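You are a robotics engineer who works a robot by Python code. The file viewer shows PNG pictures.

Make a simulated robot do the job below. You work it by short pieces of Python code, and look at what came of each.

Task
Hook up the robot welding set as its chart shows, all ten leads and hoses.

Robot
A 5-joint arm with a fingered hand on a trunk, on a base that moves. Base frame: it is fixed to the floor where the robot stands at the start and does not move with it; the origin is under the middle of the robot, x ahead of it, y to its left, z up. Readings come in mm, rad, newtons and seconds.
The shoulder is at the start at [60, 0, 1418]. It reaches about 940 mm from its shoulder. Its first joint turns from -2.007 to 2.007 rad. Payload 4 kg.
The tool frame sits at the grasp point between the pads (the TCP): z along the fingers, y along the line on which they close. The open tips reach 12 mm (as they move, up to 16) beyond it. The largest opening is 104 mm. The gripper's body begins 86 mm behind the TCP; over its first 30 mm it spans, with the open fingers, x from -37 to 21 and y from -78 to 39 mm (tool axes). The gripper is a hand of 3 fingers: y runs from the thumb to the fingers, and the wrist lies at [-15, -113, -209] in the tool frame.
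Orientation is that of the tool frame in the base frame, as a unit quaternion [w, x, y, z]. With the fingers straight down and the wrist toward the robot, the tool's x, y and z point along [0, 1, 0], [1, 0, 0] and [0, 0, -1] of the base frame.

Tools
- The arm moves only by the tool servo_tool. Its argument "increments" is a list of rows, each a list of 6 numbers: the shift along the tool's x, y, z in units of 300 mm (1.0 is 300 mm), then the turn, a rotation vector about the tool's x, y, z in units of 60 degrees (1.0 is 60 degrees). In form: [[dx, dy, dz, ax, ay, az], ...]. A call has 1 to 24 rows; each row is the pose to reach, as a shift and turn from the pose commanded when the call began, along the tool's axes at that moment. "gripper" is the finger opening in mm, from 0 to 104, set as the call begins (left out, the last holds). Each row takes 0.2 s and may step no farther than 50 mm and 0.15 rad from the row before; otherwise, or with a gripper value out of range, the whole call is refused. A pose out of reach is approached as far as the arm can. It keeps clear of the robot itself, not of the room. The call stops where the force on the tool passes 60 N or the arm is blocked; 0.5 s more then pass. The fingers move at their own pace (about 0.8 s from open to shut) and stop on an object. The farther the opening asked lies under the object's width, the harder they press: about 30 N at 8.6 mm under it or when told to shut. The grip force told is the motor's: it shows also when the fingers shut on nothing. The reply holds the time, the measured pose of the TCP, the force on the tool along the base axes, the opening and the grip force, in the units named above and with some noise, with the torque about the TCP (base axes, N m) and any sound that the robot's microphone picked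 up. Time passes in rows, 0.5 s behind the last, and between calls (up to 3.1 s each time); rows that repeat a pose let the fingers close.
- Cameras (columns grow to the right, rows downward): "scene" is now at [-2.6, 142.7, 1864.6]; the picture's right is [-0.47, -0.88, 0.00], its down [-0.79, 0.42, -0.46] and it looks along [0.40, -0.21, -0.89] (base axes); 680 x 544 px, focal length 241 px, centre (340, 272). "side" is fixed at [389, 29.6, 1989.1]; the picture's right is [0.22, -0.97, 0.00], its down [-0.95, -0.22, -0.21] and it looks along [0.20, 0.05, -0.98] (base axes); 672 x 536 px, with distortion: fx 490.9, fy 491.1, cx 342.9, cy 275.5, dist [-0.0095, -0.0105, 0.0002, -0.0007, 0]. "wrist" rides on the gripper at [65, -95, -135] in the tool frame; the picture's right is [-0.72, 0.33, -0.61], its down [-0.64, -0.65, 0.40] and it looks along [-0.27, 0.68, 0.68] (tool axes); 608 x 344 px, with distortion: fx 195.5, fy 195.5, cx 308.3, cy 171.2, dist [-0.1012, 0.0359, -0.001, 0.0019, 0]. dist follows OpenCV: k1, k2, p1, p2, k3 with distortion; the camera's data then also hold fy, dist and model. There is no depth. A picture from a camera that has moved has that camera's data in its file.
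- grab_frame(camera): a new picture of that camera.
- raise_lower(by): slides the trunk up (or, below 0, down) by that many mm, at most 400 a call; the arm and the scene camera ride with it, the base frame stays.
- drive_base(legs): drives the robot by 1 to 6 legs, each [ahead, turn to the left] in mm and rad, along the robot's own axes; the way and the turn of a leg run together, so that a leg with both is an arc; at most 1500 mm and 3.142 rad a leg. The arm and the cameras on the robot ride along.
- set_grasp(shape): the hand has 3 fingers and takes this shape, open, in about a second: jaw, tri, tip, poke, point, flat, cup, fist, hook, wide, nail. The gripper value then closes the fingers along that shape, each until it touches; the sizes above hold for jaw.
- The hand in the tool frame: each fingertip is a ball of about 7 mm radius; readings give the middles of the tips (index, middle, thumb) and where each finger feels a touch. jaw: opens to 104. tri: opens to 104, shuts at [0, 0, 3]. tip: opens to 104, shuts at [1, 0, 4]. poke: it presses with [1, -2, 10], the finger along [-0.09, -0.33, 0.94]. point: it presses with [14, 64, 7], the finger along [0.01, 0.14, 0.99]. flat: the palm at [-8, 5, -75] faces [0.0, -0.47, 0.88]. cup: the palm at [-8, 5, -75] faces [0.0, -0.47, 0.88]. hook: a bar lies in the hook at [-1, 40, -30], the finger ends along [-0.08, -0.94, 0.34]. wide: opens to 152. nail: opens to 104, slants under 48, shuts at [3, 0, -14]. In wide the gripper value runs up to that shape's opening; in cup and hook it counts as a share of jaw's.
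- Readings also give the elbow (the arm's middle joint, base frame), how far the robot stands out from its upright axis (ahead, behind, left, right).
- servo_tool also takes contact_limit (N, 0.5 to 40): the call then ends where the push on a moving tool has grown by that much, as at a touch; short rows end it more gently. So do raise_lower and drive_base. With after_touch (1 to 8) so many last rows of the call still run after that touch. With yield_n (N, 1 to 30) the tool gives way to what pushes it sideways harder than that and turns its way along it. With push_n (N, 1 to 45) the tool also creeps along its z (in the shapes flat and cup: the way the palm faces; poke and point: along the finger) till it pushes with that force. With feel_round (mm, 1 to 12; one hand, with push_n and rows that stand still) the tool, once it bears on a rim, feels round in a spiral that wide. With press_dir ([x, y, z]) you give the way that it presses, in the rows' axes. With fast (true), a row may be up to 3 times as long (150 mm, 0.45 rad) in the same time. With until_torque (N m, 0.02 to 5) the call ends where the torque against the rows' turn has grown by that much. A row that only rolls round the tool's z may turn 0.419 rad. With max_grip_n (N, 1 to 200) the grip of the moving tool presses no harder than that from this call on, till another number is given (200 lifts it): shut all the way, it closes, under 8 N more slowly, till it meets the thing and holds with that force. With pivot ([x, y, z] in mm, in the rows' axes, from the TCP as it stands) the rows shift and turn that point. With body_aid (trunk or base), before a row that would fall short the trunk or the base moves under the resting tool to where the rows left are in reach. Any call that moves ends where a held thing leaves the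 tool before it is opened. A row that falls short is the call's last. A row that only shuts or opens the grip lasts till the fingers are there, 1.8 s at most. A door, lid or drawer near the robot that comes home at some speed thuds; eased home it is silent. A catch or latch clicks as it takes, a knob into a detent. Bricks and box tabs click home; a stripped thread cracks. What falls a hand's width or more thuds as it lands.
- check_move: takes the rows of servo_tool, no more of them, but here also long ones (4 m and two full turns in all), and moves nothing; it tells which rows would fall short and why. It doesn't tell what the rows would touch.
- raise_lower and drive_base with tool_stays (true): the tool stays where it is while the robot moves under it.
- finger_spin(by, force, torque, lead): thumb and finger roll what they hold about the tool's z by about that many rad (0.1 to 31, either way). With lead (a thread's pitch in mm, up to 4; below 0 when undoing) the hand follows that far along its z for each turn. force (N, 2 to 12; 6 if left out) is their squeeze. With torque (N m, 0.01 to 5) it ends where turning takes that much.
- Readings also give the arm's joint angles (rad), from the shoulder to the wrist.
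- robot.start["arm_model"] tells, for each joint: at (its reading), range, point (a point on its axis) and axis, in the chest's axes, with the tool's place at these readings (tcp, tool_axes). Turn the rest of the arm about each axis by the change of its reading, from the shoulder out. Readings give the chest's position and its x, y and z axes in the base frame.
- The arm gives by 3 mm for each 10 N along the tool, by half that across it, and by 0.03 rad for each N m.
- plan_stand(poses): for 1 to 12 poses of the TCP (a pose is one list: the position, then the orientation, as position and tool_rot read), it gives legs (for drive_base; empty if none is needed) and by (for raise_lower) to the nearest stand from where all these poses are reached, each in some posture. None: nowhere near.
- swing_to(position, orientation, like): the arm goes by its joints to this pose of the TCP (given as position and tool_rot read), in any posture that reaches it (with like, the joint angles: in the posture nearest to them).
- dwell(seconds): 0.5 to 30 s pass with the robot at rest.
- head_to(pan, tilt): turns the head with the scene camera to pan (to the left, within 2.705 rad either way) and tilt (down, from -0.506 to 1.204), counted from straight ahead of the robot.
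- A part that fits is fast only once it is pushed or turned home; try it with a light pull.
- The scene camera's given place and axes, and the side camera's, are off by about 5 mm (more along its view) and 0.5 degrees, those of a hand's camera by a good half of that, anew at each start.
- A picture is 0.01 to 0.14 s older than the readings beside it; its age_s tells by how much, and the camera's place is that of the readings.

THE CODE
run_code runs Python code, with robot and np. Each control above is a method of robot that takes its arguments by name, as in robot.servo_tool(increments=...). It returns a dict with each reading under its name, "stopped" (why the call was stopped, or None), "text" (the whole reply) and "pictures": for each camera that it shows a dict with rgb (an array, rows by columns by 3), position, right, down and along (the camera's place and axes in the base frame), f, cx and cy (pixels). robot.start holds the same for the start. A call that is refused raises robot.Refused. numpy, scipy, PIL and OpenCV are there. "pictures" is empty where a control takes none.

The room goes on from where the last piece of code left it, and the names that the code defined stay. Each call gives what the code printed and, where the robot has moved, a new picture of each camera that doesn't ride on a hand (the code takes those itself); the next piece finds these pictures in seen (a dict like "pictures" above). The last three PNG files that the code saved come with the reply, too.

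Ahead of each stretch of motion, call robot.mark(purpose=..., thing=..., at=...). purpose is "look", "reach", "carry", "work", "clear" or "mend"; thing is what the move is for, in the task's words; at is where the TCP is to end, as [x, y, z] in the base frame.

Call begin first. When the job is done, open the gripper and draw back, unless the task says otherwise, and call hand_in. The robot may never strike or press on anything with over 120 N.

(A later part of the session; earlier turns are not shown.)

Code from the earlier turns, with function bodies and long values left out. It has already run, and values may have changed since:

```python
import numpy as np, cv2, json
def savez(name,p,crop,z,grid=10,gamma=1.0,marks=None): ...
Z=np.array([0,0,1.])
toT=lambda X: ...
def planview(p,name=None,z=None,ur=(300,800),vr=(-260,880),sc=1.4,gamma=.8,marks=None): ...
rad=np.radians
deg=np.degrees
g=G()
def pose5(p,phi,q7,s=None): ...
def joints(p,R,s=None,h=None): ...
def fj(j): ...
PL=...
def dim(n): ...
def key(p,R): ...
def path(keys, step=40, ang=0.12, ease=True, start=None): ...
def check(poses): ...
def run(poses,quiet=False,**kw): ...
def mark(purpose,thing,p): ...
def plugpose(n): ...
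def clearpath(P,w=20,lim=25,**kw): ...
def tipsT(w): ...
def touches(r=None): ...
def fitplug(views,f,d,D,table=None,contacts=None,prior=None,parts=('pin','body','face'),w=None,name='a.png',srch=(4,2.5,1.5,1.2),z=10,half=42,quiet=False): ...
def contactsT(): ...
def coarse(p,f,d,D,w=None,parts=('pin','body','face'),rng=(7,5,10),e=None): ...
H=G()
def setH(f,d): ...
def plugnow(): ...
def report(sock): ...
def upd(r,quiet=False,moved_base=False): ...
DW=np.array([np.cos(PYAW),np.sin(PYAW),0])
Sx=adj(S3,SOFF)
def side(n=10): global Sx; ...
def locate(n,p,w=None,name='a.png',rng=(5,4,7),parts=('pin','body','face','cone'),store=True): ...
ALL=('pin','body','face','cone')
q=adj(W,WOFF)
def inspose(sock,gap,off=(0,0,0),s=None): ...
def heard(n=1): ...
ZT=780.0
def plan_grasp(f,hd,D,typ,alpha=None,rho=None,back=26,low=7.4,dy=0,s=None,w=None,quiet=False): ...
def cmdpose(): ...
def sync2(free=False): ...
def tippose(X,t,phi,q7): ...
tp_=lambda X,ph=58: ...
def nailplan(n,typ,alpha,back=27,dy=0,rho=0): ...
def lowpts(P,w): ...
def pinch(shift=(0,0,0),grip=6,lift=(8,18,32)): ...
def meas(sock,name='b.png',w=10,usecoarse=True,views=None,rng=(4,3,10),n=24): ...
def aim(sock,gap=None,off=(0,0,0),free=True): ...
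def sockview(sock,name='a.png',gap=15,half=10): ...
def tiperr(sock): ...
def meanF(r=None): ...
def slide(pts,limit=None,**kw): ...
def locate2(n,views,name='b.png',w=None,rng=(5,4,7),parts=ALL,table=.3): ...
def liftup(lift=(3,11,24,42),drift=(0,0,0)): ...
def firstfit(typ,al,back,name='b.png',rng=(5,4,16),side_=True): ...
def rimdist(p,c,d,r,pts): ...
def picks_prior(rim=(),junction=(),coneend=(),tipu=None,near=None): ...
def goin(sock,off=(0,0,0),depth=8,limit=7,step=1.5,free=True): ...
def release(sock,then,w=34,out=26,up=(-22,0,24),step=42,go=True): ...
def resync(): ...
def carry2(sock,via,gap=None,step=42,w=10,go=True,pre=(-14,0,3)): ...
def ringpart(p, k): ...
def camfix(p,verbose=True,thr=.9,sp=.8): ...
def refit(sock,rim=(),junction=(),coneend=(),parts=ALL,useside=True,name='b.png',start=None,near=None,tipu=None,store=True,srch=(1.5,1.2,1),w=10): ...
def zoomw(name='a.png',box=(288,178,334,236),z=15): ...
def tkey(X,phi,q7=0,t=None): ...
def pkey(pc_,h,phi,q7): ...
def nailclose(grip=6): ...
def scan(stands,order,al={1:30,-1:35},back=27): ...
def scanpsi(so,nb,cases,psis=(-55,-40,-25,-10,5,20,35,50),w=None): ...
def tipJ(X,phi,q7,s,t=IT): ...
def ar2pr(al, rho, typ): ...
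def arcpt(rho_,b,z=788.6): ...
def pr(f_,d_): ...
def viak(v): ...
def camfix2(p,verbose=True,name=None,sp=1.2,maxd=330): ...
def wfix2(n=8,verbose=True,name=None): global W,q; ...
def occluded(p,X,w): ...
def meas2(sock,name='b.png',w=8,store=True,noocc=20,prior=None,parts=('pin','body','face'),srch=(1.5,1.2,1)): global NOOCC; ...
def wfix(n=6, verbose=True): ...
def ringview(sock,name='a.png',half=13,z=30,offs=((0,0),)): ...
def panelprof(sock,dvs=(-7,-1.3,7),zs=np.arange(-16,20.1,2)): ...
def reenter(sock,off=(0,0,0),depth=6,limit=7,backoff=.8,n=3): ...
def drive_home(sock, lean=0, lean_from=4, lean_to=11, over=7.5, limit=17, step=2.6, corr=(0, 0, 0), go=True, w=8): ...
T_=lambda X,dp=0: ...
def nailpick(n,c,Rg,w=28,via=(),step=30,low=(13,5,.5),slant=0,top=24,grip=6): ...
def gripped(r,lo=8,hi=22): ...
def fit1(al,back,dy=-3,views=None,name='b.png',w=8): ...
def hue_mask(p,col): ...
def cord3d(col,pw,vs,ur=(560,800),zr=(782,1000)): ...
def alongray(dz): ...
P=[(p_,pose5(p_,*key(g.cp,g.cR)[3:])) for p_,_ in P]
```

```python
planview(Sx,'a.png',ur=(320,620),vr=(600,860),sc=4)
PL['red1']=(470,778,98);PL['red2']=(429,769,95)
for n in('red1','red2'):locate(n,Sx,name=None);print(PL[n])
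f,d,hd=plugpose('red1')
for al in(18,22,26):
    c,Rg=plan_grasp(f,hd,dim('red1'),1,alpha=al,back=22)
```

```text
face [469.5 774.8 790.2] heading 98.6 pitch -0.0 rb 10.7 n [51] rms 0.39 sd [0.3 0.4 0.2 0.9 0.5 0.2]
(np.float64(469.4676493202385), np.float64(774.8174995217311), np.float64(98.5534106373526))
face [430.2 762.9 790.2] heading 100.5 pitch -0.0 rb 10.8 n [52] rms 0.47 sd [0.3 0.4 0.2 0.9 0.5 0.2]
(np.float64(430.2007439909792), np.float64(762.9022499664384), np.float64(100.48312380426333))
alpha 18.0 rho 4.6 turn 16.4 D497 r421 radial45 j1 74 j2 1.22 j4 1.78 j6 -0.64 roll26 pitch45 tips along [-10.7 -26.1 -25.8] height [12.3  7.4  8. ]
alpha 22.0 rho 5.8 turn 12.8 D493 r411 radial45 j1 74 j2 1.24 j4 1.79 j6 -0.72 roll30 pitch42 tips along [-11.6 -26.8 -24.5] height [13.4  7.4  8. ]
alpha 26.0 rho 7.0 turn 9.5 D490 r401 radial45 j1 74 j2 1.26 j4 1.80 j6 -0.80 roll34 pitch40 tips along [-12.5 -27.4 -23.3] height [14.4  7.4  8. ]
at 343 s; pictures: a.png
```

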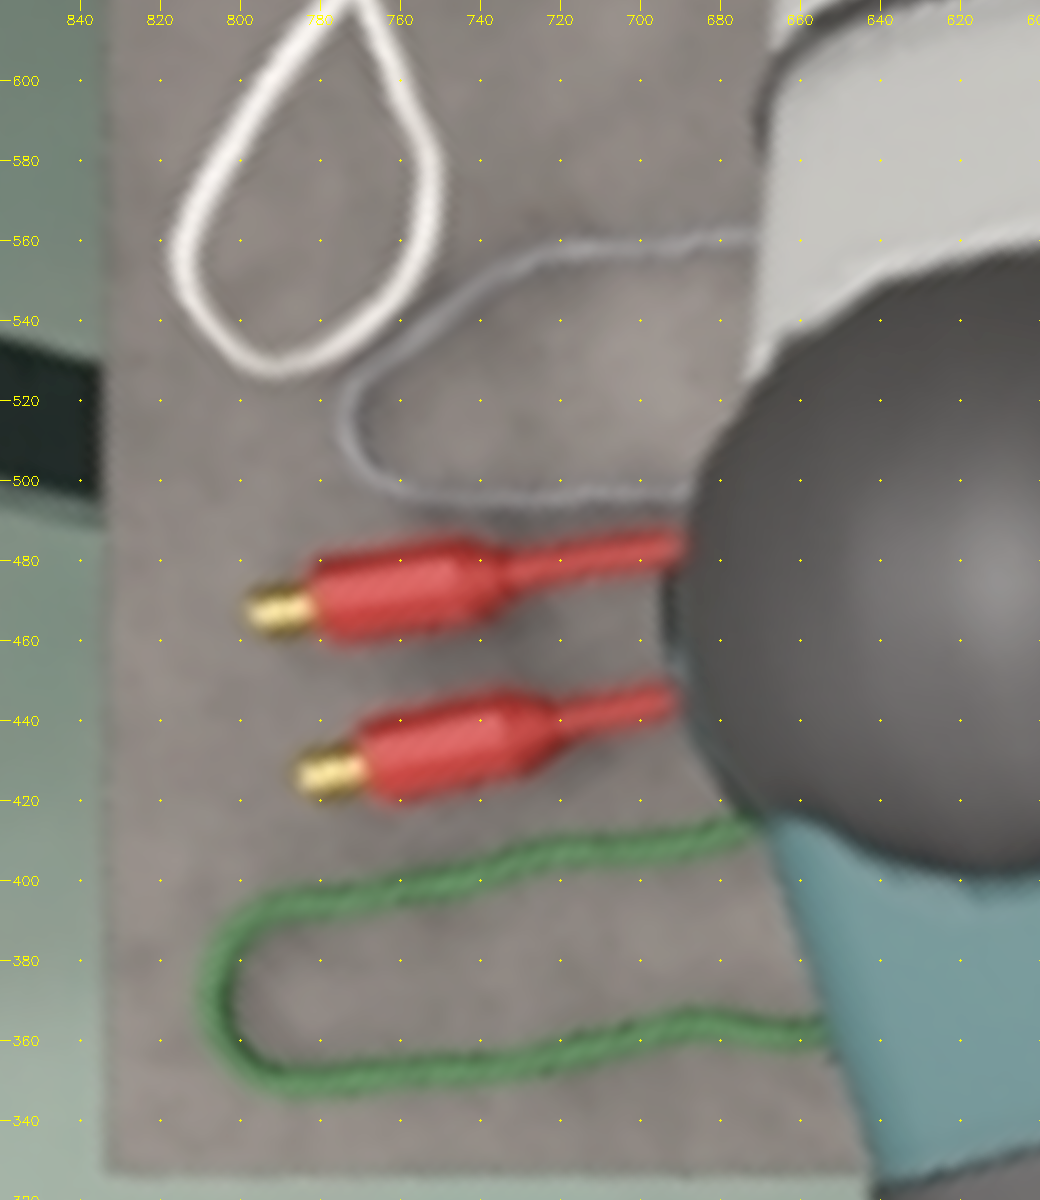

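```python
c,Rg=plan_grasp(f,hd,dim('red1'),1,alpha=22,back=22);kg=key(c,Rg)
hv=kg+np.r_[d*6+Z*62,0,0]
ok=release('WC_BACK',then=[np.r_[665,525,925,rad(66),rad(110)],np.r_[560,640,915,rad(55),rad(65)],hv],w=22,up=(-8,0,34))
if ok:
    r=robot.set_grasp(shape='jaw');SHAPE='jaw';upd(r);print(r['fingertips'])
    wfix();resync();side(16);print(fj(joints(g.p,g.R)))
    savez('b.png',q,(0,0,608,344),2.5,gamma=.8);planview(q,'a.png',z=ZT+6,ur=(380,580),vr=(660,850),sc=5)
```

```text
alpha 22.0 rho 5.8 turn 12.8 D493 r411 radial45 j1 74 j2 1.24 j4 1.79 j6 -0.72 roll30 pitch42 tips along [-11.6 -26.8 -24.5] height [13.4  7.4  8. ]
25 {} every row is in reach

t 343.2 p [742.3 513.2 828.6] F [-4.6  1.2 -1.2] open 7.7 grip 30.1 stop None ['stops so far: 1'] touch [[3.2, 7.0, -13.4], None, [1.4, -7.5, -15.4]]
  unloaded F [-4.6  1.2 -1.2]
t 349.9 p [474.5 756.7 854.5] F [-0.4  0.   0.3] open 23.0 grip 0.1 stop None ['stops so far: 1'] touch [None, None, None]
   off [ 3.  -2.1  0. ] [-0.22  0.05 -0.08]
t 350.9 p [474.6 756.6 854.1] F [0.1 0.1 0.1] open 95.9 grip 0.1 stop None ['stops so far: 1'] touch [None, None, None]
[[3.6, 58.2, 3.0], [-11.0, 54.2, 5.7], [1.5, -56.9, 3.0]]
camfix rings 1 (0 part) labels 0 [0.42 0.27 1.34] sd [0.82 0.44 0.8 ] max res 0.1
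D466 r416 radial45 j1 74 j2 1.06 j4 1.90 j6 -0.64 roll30 pitch43
at 351 s; pictures: scene, side, b.png, a.png
```

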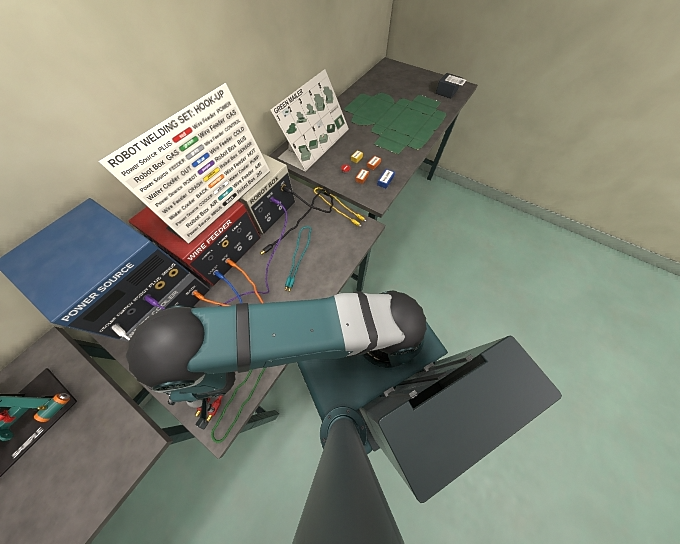

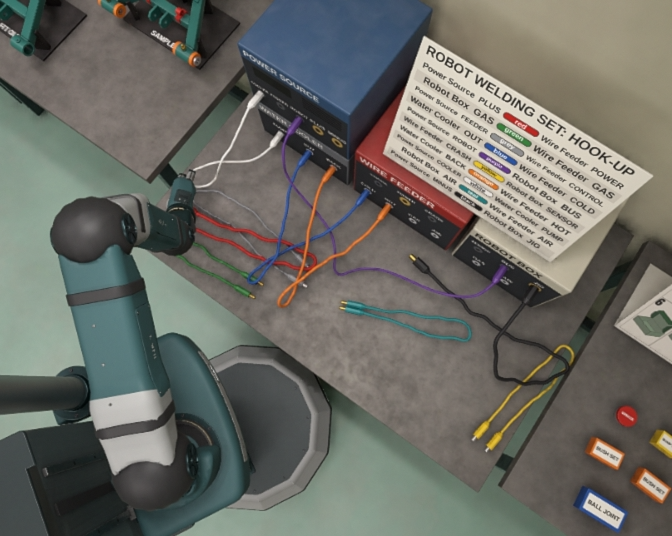

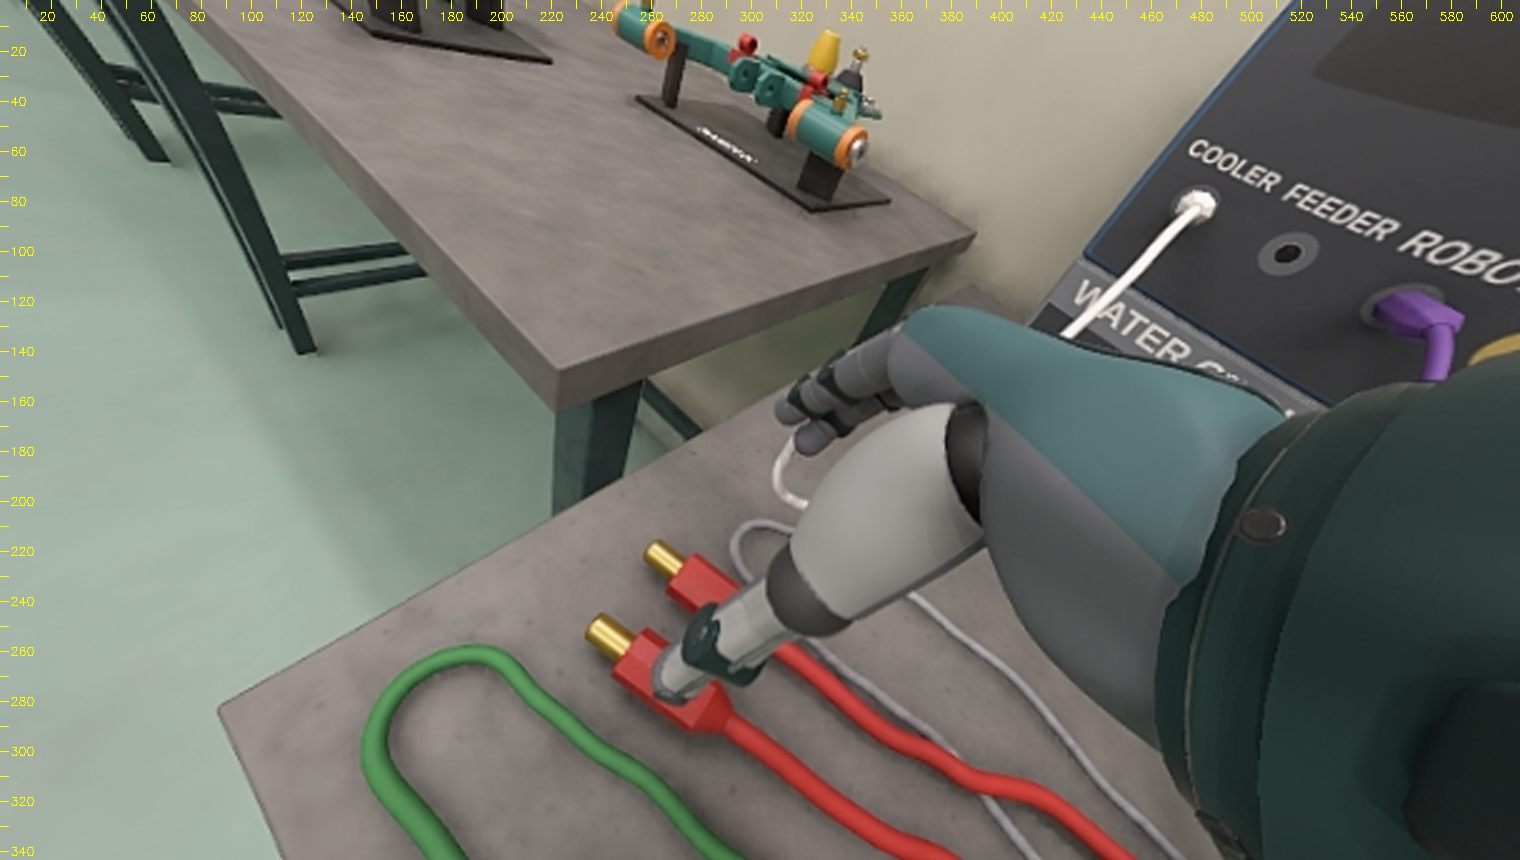

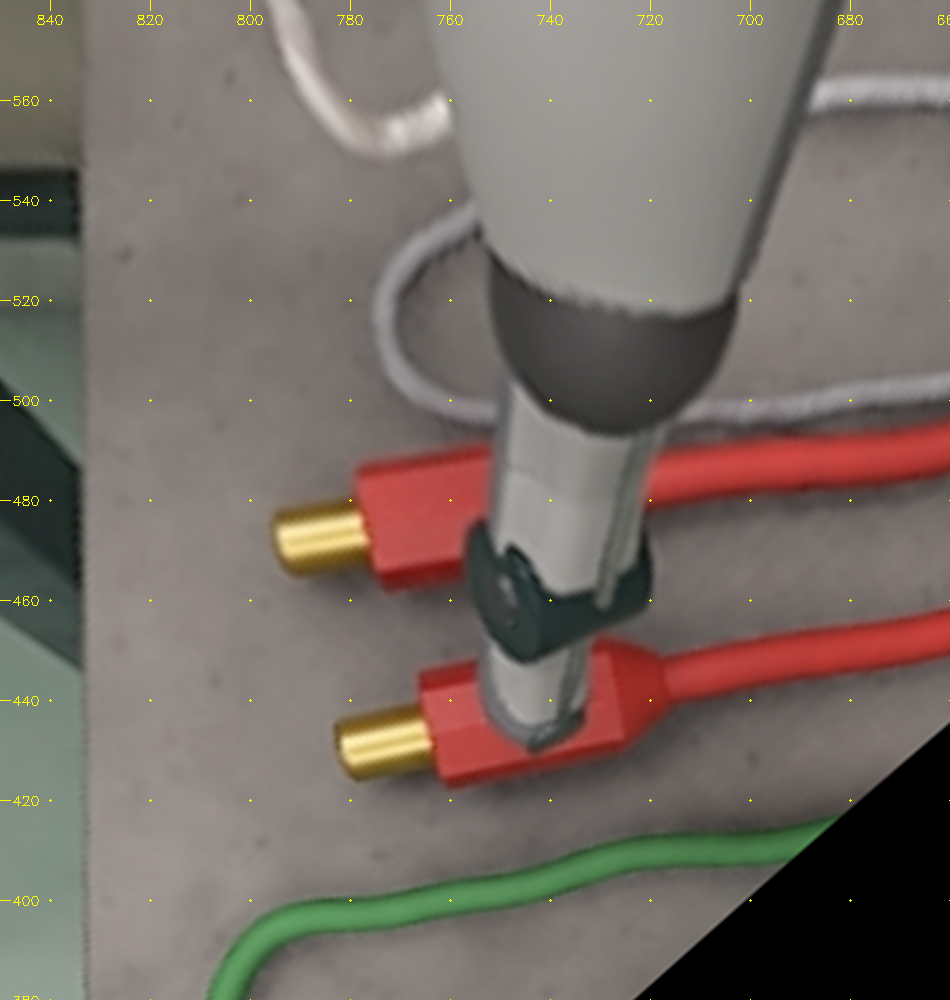

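```python
for n in('red1','red2'):locate2(n,[q],name=None,w=96,rng=(4,3,4));print(PL[n])
f,d,hd=plugpose('red1');nrm=np.cross(d,Z)
c,Rg=plan_grasp(f,hd,dim('red1'),1,alpha=22,back=23,low=7.8)
t=c+tipsT(27)@Rg.T;print('lateral',((t-f)@nrm).round(1),'red2 at',(plugpose('red2')[0]-f)@nrm,'heights',(t[:,2]-ZT).round(1))
kg=key(c,Rg)
P=path([kg+np.r_[d*26+Z*26,0,0],kg+np.r_[d*33+Z*7,0,0]],step=18)+path([kg+np.r_[d*29+Z*.6,0,0],kg+np.r_[d*15,0,0],kg],step=7,start=kg+np.r_[d*33+Z*7,0,0],ease=False)
print(len(P),check(P)[:200],lowpts(P,27))
```

```text
face [472.  774.2 790.1] heading 100.0 pitch -0.1 rb 10.9 n [47] rms 0.66 sd [0.2 0.2 0.2 0.6 0.5 0.1]
(np.float64(471.9540105764066), np.float64(774.2398209575642), np.float64(99.95249057127347))
face [432.4 762.3 790.2] heading 102.4 pitch -0.1 rb 11.2 n [59] rms 0.56 sd [0.1 0.2 0.2 0.4 0.5 0.1]
(np.float64(432.4212387360417), np.float64(762.2645347509774), np.float64(102.43619560361496))
alpha 22.0 rho 5.8 turn 11.0 D492 r411 radial45 j1 74 j2 1.23 j4 1.79 j6 -0.71 roll30 pitch42 tips along [-13.1 -28.4 -25. ] height [13.8  7.8  8.4]
lateral [ 18.5  22.1 -20.3] red2 at -41.00756599184172 heights [14.1  8.1  8.1]
12 every row is in reach
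fingertips at the last pose, as now bent (base frame): [[782.0, 521.0, 800.0], [782.0, 506.0, 792.0], [664.0, 518.0, 785.0]] [55, 44, 32, 20, 11, 7, 1, 0, 0, 0, 0, 0]
at 351 s; pictures: scene, side
```

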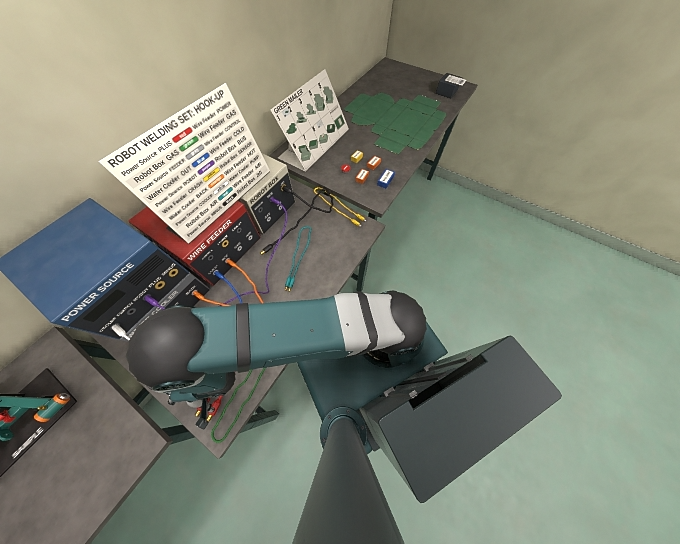

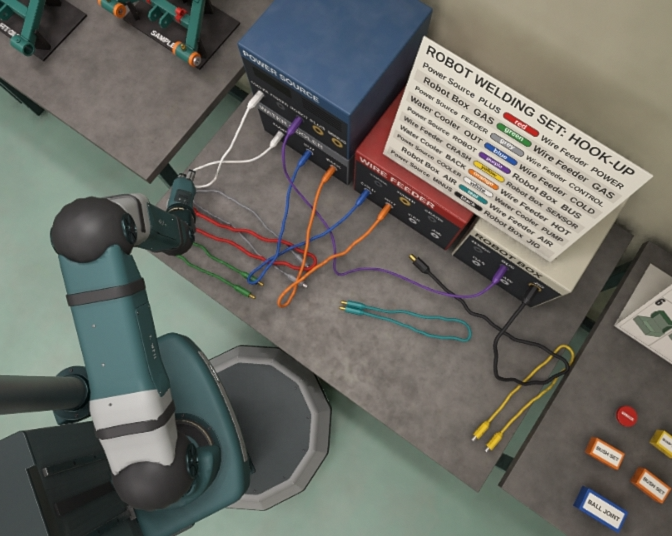

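```python
kg=key(c,Rg)+np.r_[nrm*.7+Z*.3,0,0]
P=path([kg+np.r_[d*26+Z*26,0,0],kg+np.r_[d*33+Z*7,0,0]],step=18)+path([kg+np.r_[d*29+Z*.6,0,0],kg+np.r_[d*15,0,0],kg],step=7,start=kg+np.r_[d*33+Z*7,0,0],ease=False)
H.n='red1';mark('reach','red lead',P[-1][0]);run(P,gripper=27);print(g.r['fingertips'])
wfix();savez('b.png',q,(220,120,380,280),7,gamma=.8);planview(q,'a.png',z=ZT+6,ur=(380,580),vr=(660,850),sc=5)
f,d=locate2('red1',[q],name='c.png',w=27,rng=(4,4,6));t=g.p+np.array(g.r['fingertips'])@g.R.T
print('along',((t-f)@d).round(1),'lateral',((t-f)@np.cross(d,Z)).round(1),'heights',(t[:,2]-ZT).round(1))
```

```text
t 353.9 p [475.4 751.5 794.4] F [-1.1  1.3  4. ] open 25.7 grip 0.1 stop None ['stops so far: 1'] touch [None, None, [-3.8, -22.2, 11.7]]
   off [-0.9 -0.1  1.3] [-0.13 -0.27  0.19]
[[6.0, 21.3, 3.6], [-10.6, 21.4, 4.1], [1.6, -21.5, 2.9]]
camfix rings 1 (0 part) labels 1 [0.02 0.19 0.82] sd [0.81 0.48 0.61] max res 1.0
face [470.4 769.5 790.1] heading 102.5 pitch -0.3 rb 11.1 n [47] rms 0.61 sd [0.2 0.2 0.2 0.7 0.5 0.1]
along [ -8.7 -23.6 -19.4] lateral [ 21.6  24.7 -19.7] heights [14.9  8.3  9.4]
at 354 s; pictures: scene, side, b.png, a.png, c.png
```

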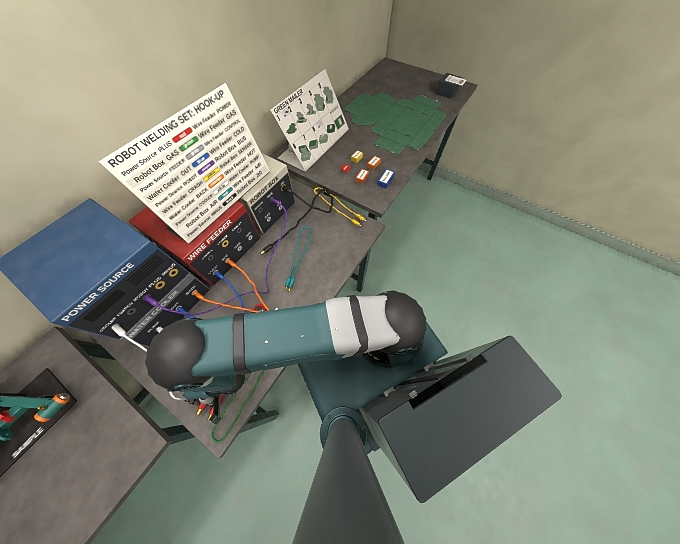

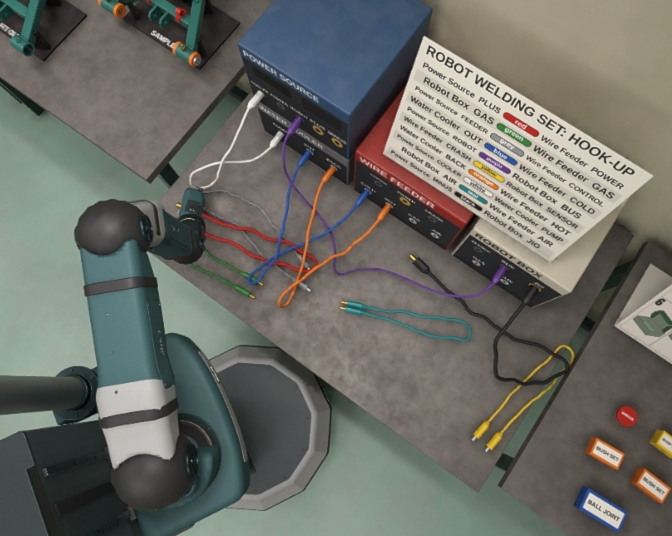

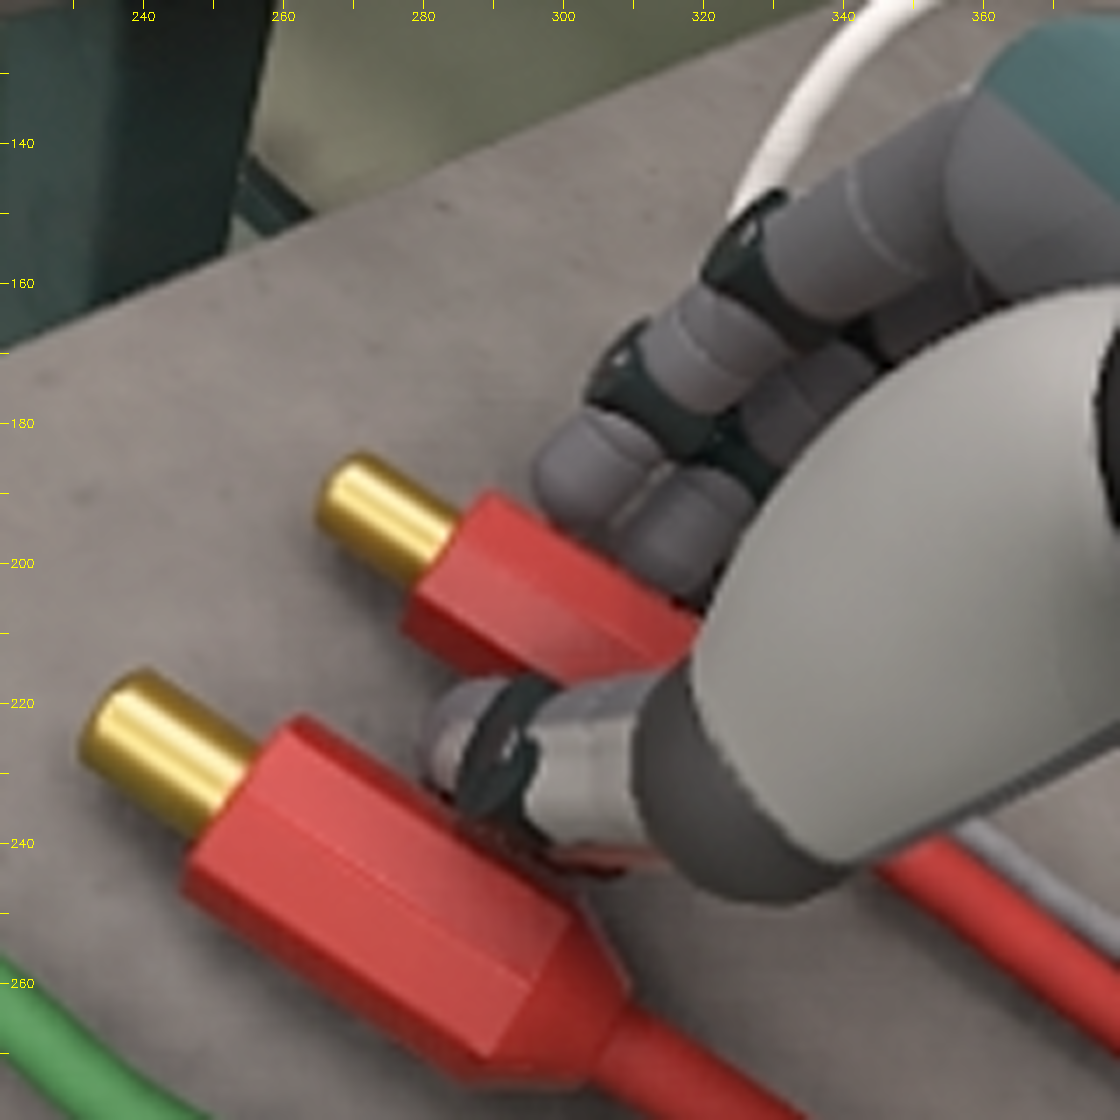

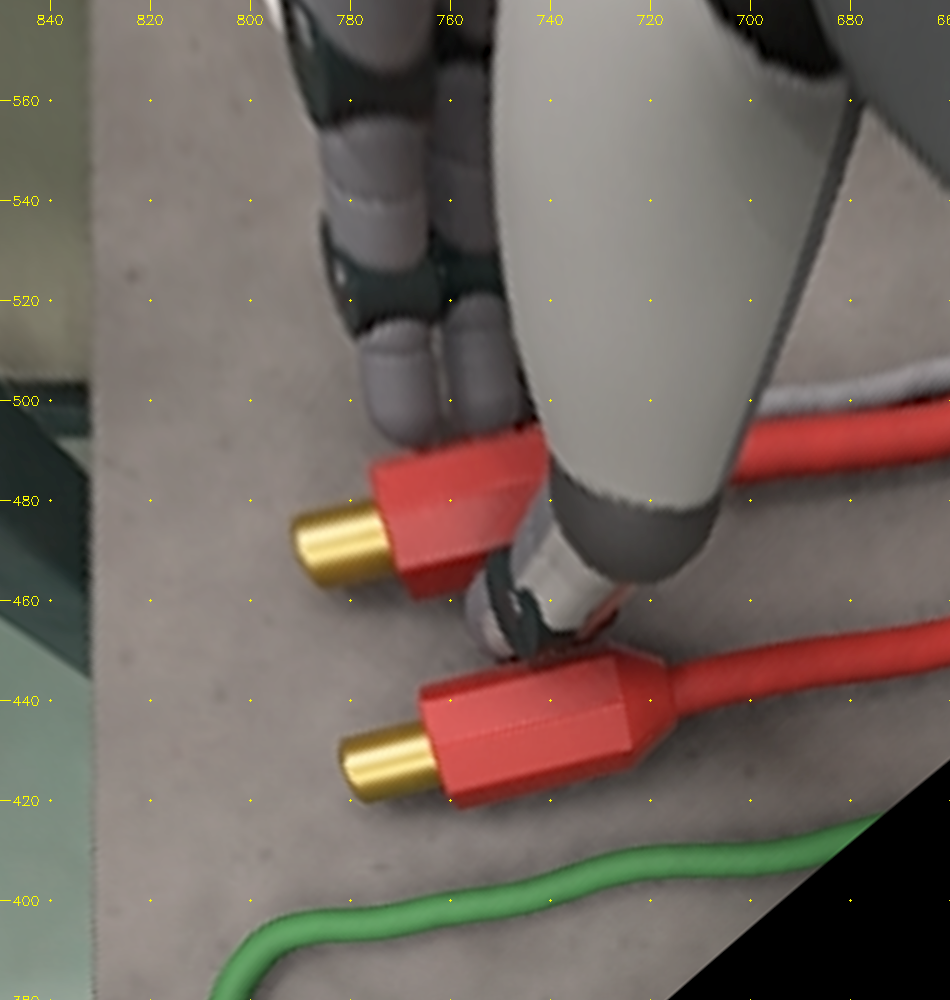

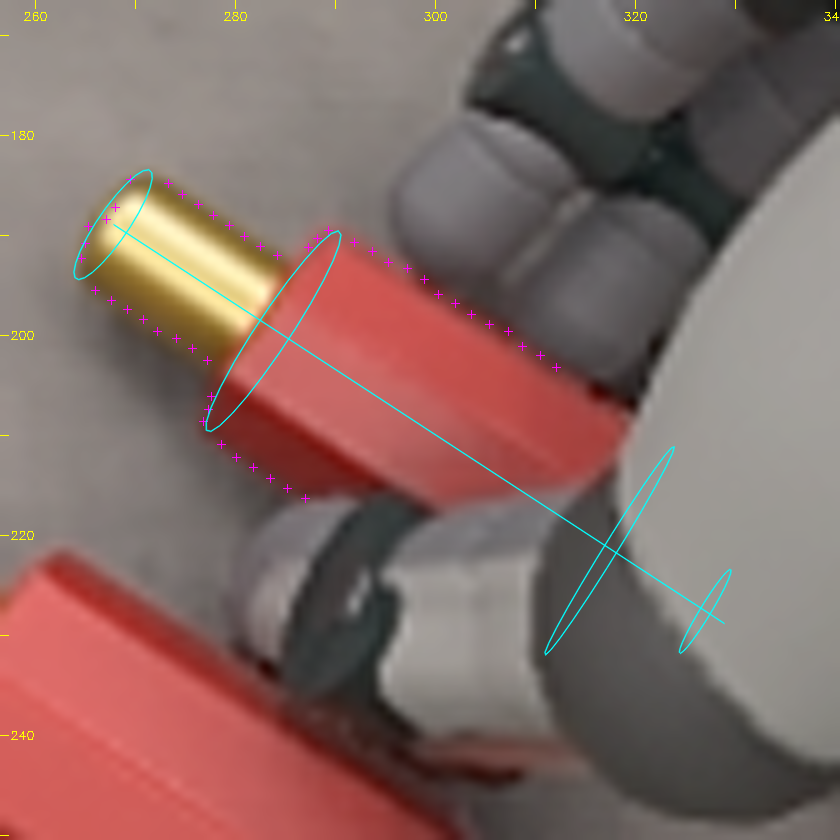

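```python
k=key(g.cp,g.cR);nrm=np.cross(d,Z)
P=[(g.cp-d*x+Z*.8-nrm*.5,None) for x in(2.5,4.5)];P=[(p_,pose5(p_,k[3],k[4])) for p_,_ in P]
mark('reach','red lead',P[-1][0]);run(P,quiet=True);print(g.F)
r=run([(g.cp,g.cR)]*3,gripper=0,max_grip_n=200);print(r['fingertips'])
wfix();savez('a.png',q,(220,120,380,280),7,gamma=.8)
if all(t is not None for t in touches()):
    c0=g.cp.copy();P=[c0+Z*h+np.array([8,-6,0])*(h/45)**2 for h in(3,11,26,45)];P=[(p_,pose5(p_,k[3],k[4])) for p_ in P]
    mark('carry','red lead',P[-1][0]);r=run(P);print(r['fingertips']);wfix();side(16)
    a_=rad(20);H.d=np.array([np.cos(a_),0,np.sin(a_)]);H.f=np.array([0,0,3.])+24*H.d;f,d=plugnow()
    f1,d1=coarse(q,f,d,dim(H.n),18,ALL,(4,4,8),e=np.cross(d,f-toT(q['position'])))
    f2,d2=fitplug([q,Sx],f1,d1,dim(H.n),contacts=contactsT(),w=18,srch=(2,1.5,1.2,1),parts=ALL,name='b.png');setH(f2,d2);print(H.f,H.d,deg(np.arcsin(H.d[2])))
    planview(Sx,'c.png',ur=(300,800),vr=(-260,880),sc=1.4)
```

```text
t 354.6 p [475.6 747.8 794.4] F [-0.7  1.5  3.2] open 25.8 grip 0.1 stop None ['stops so far: 1'] touch [None, None, [-5.4, -23.1, 10.2]]
[-0.736  1.536  3.2  ]
t 355.9 p [476.7 747.9 796.5] F [0.7 2.7 5.7] open 16.9 grip 30.1 stop None ['mean force: [1.37, 1.13, 4.43]', 'stops so far: 1'] touch [[5.1, 9.8, 4.3], [-9.6, 8.1, 4.1], [-0.9, -12.4, 3.0]]
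   off [-0.1  0.8  2.5] [ 0.07 -0.4   0.28]
[[4.8, 13.8, 3.3], [-11.6, 11.6, 4.5], [-0.7, -17.4, 1.7]]
camfix rings 1 (0 part) labels 3 [0.44 1.42 0.57] sd [0.54 0.41 0.44] max res 1.1
t 357.2 p [483.3 740.7 841.3] F [ 0.   0.2 -1. ] open 10.8 grip 29.5 stop None ['stops so far: 1'] touch [[8.8, 6.5, 5.8], [-8.7, 9.1, 5.4], [-1.9, -12.4, 2.8]]
   off [-1.5 -0.4  2.3] [-0.23  0.22  0.16]
[[8.8, 8.9, 2.2], [-9.8, 13.0, 5.4], [-2.0, -16.6, 2.6]]
camfix rings 1 (0 part) labels 1 [-0.02  0.22  0.85] sd [0.79 0.46 0.71] max res 0.7
face [474.7 760.5 829.6] heading 111.7 pitch -11.1 rb 10.8 n [47, 9] rms 0.56 sd [0.4 0.3 0.7 1.  1.3 0.1]
[16.044 -3.029 17.836] [ 0.84  -0.051  0.54 ] 32.70987688297923
at 358 s; pictures: scene, side, a.png, b.png, c.png
```

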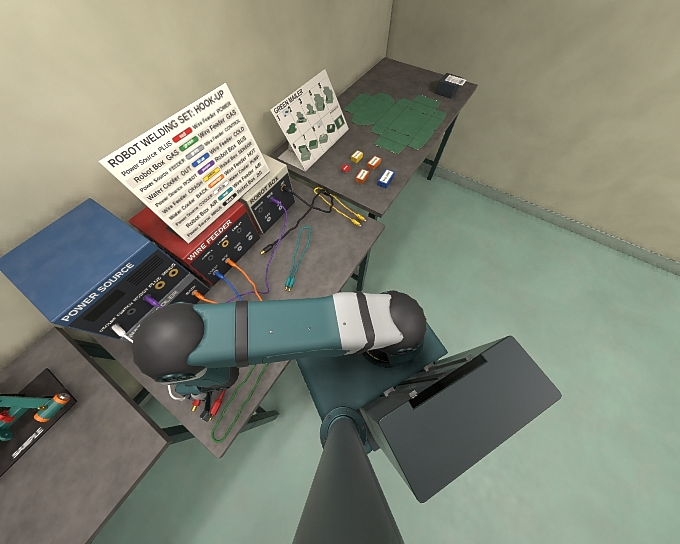

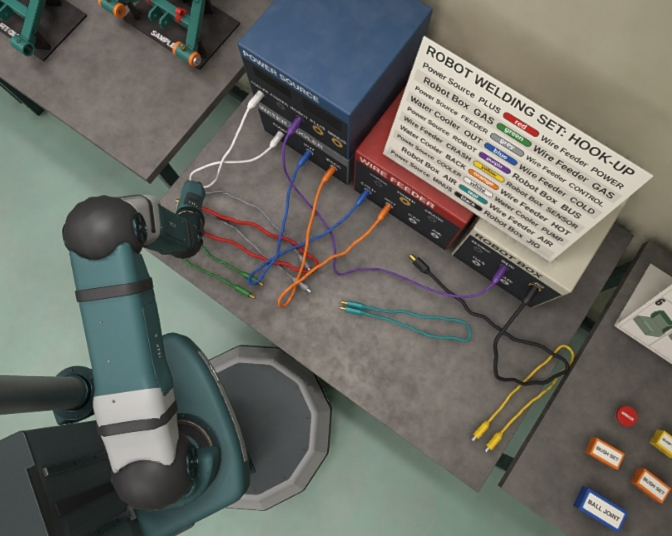

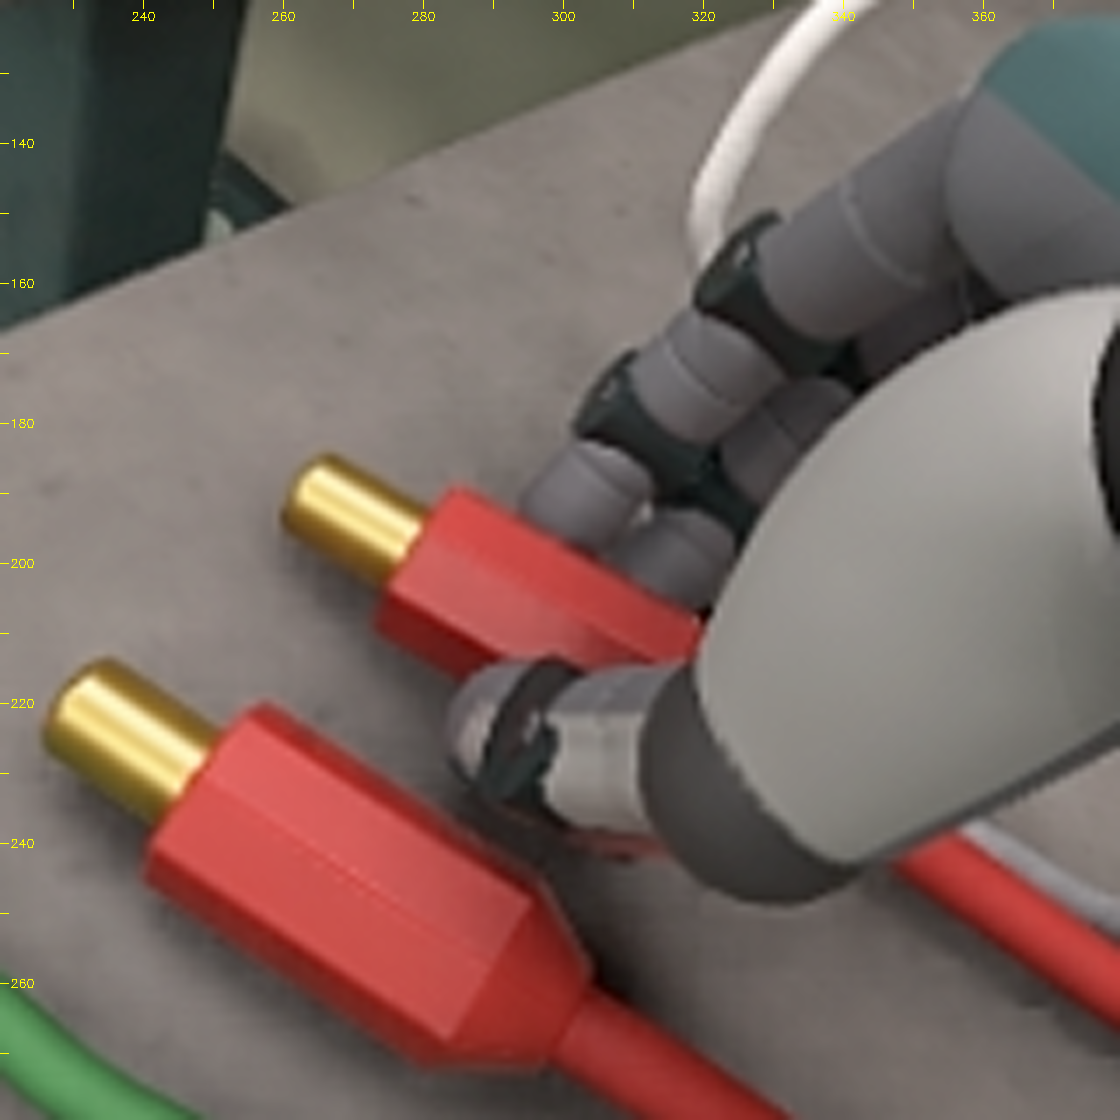

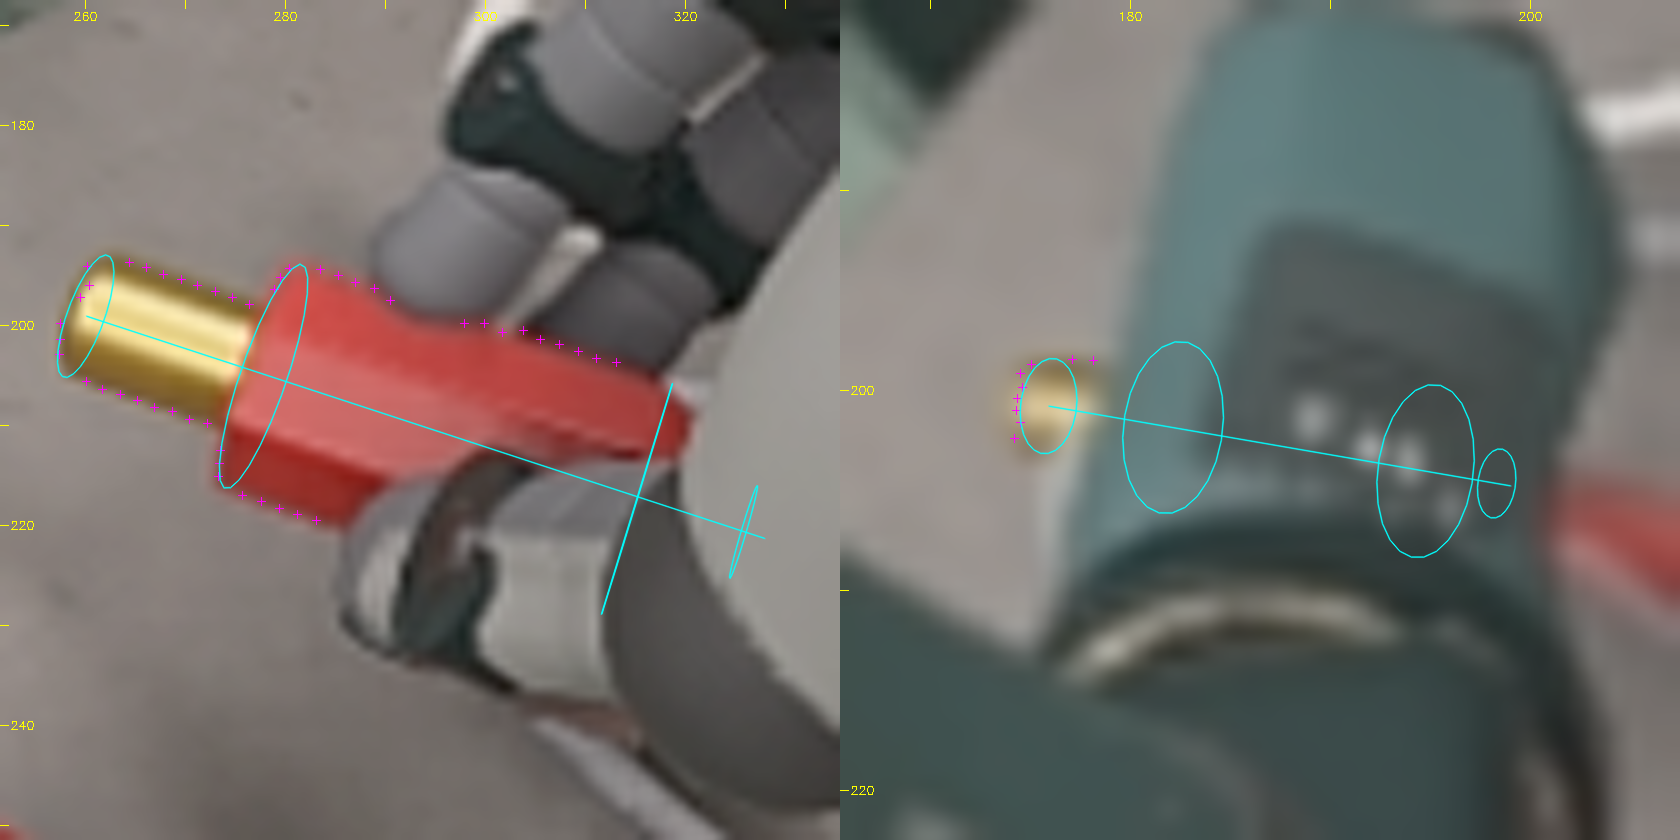

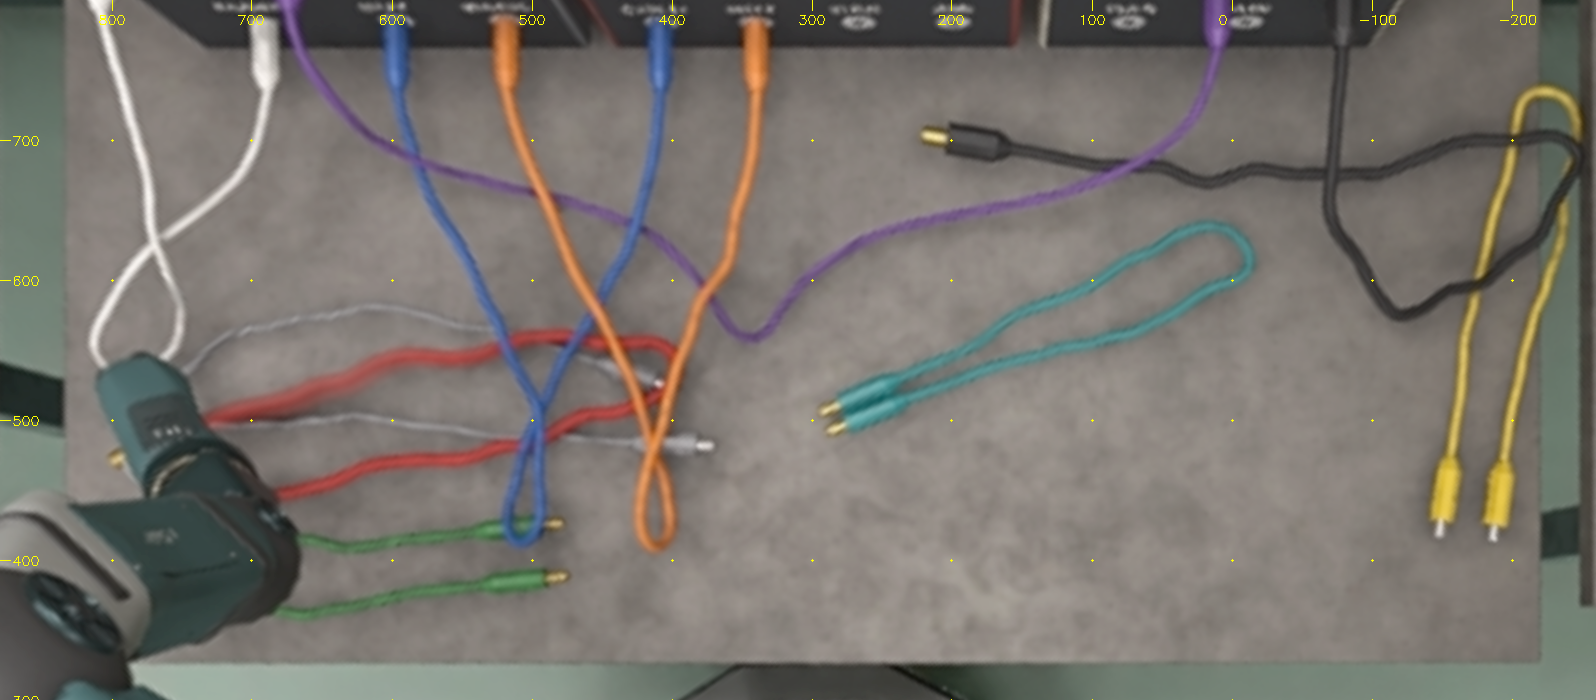

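```python
k=key(g.cp,g.cR);c0=g.cp.copy();df=(g.p-g.cp)[2]
P=[c0-Z*h-np.array([6,-6,0])*(h/42) for h in(14,30,39,41.5+df)];P=[(p_,pose5(p_,k[3],k[4])) for p_ in P]
mark('mend','red lead',P[-1][0]);r=run(P,gripper=0,max_grip_n=9);print(r['fingertips'],heard())
wfix();savez('a.png',q,(220,120,380,280),7,gamma=.8)
```

```text
t 358.8 p [478.  747.9 799.7] F [ 1.6 -2.   7.3] open 11.9 grip 9.8 stop None ['stops so far: 1'] touch [[6.8, 7.1, 5.3], [-9.9, 6.8, 3.9], [0.1, -12.9, 4.8]]
   off [-0.7  0.6  3.7] [ 0.47 -0.18 -0.1 ]
[[7.5, 10.7, 3.2], [-11.3, 12.0, 4.9], [1.6, -17.9, 3.0]] []
camfix rings 1 (0 part) labels 3 [-0.24  0.77  0.25] sd [0.63 0.43 0.48] max res 1.5
at 359 s; pictures: scene, side, a.png
```

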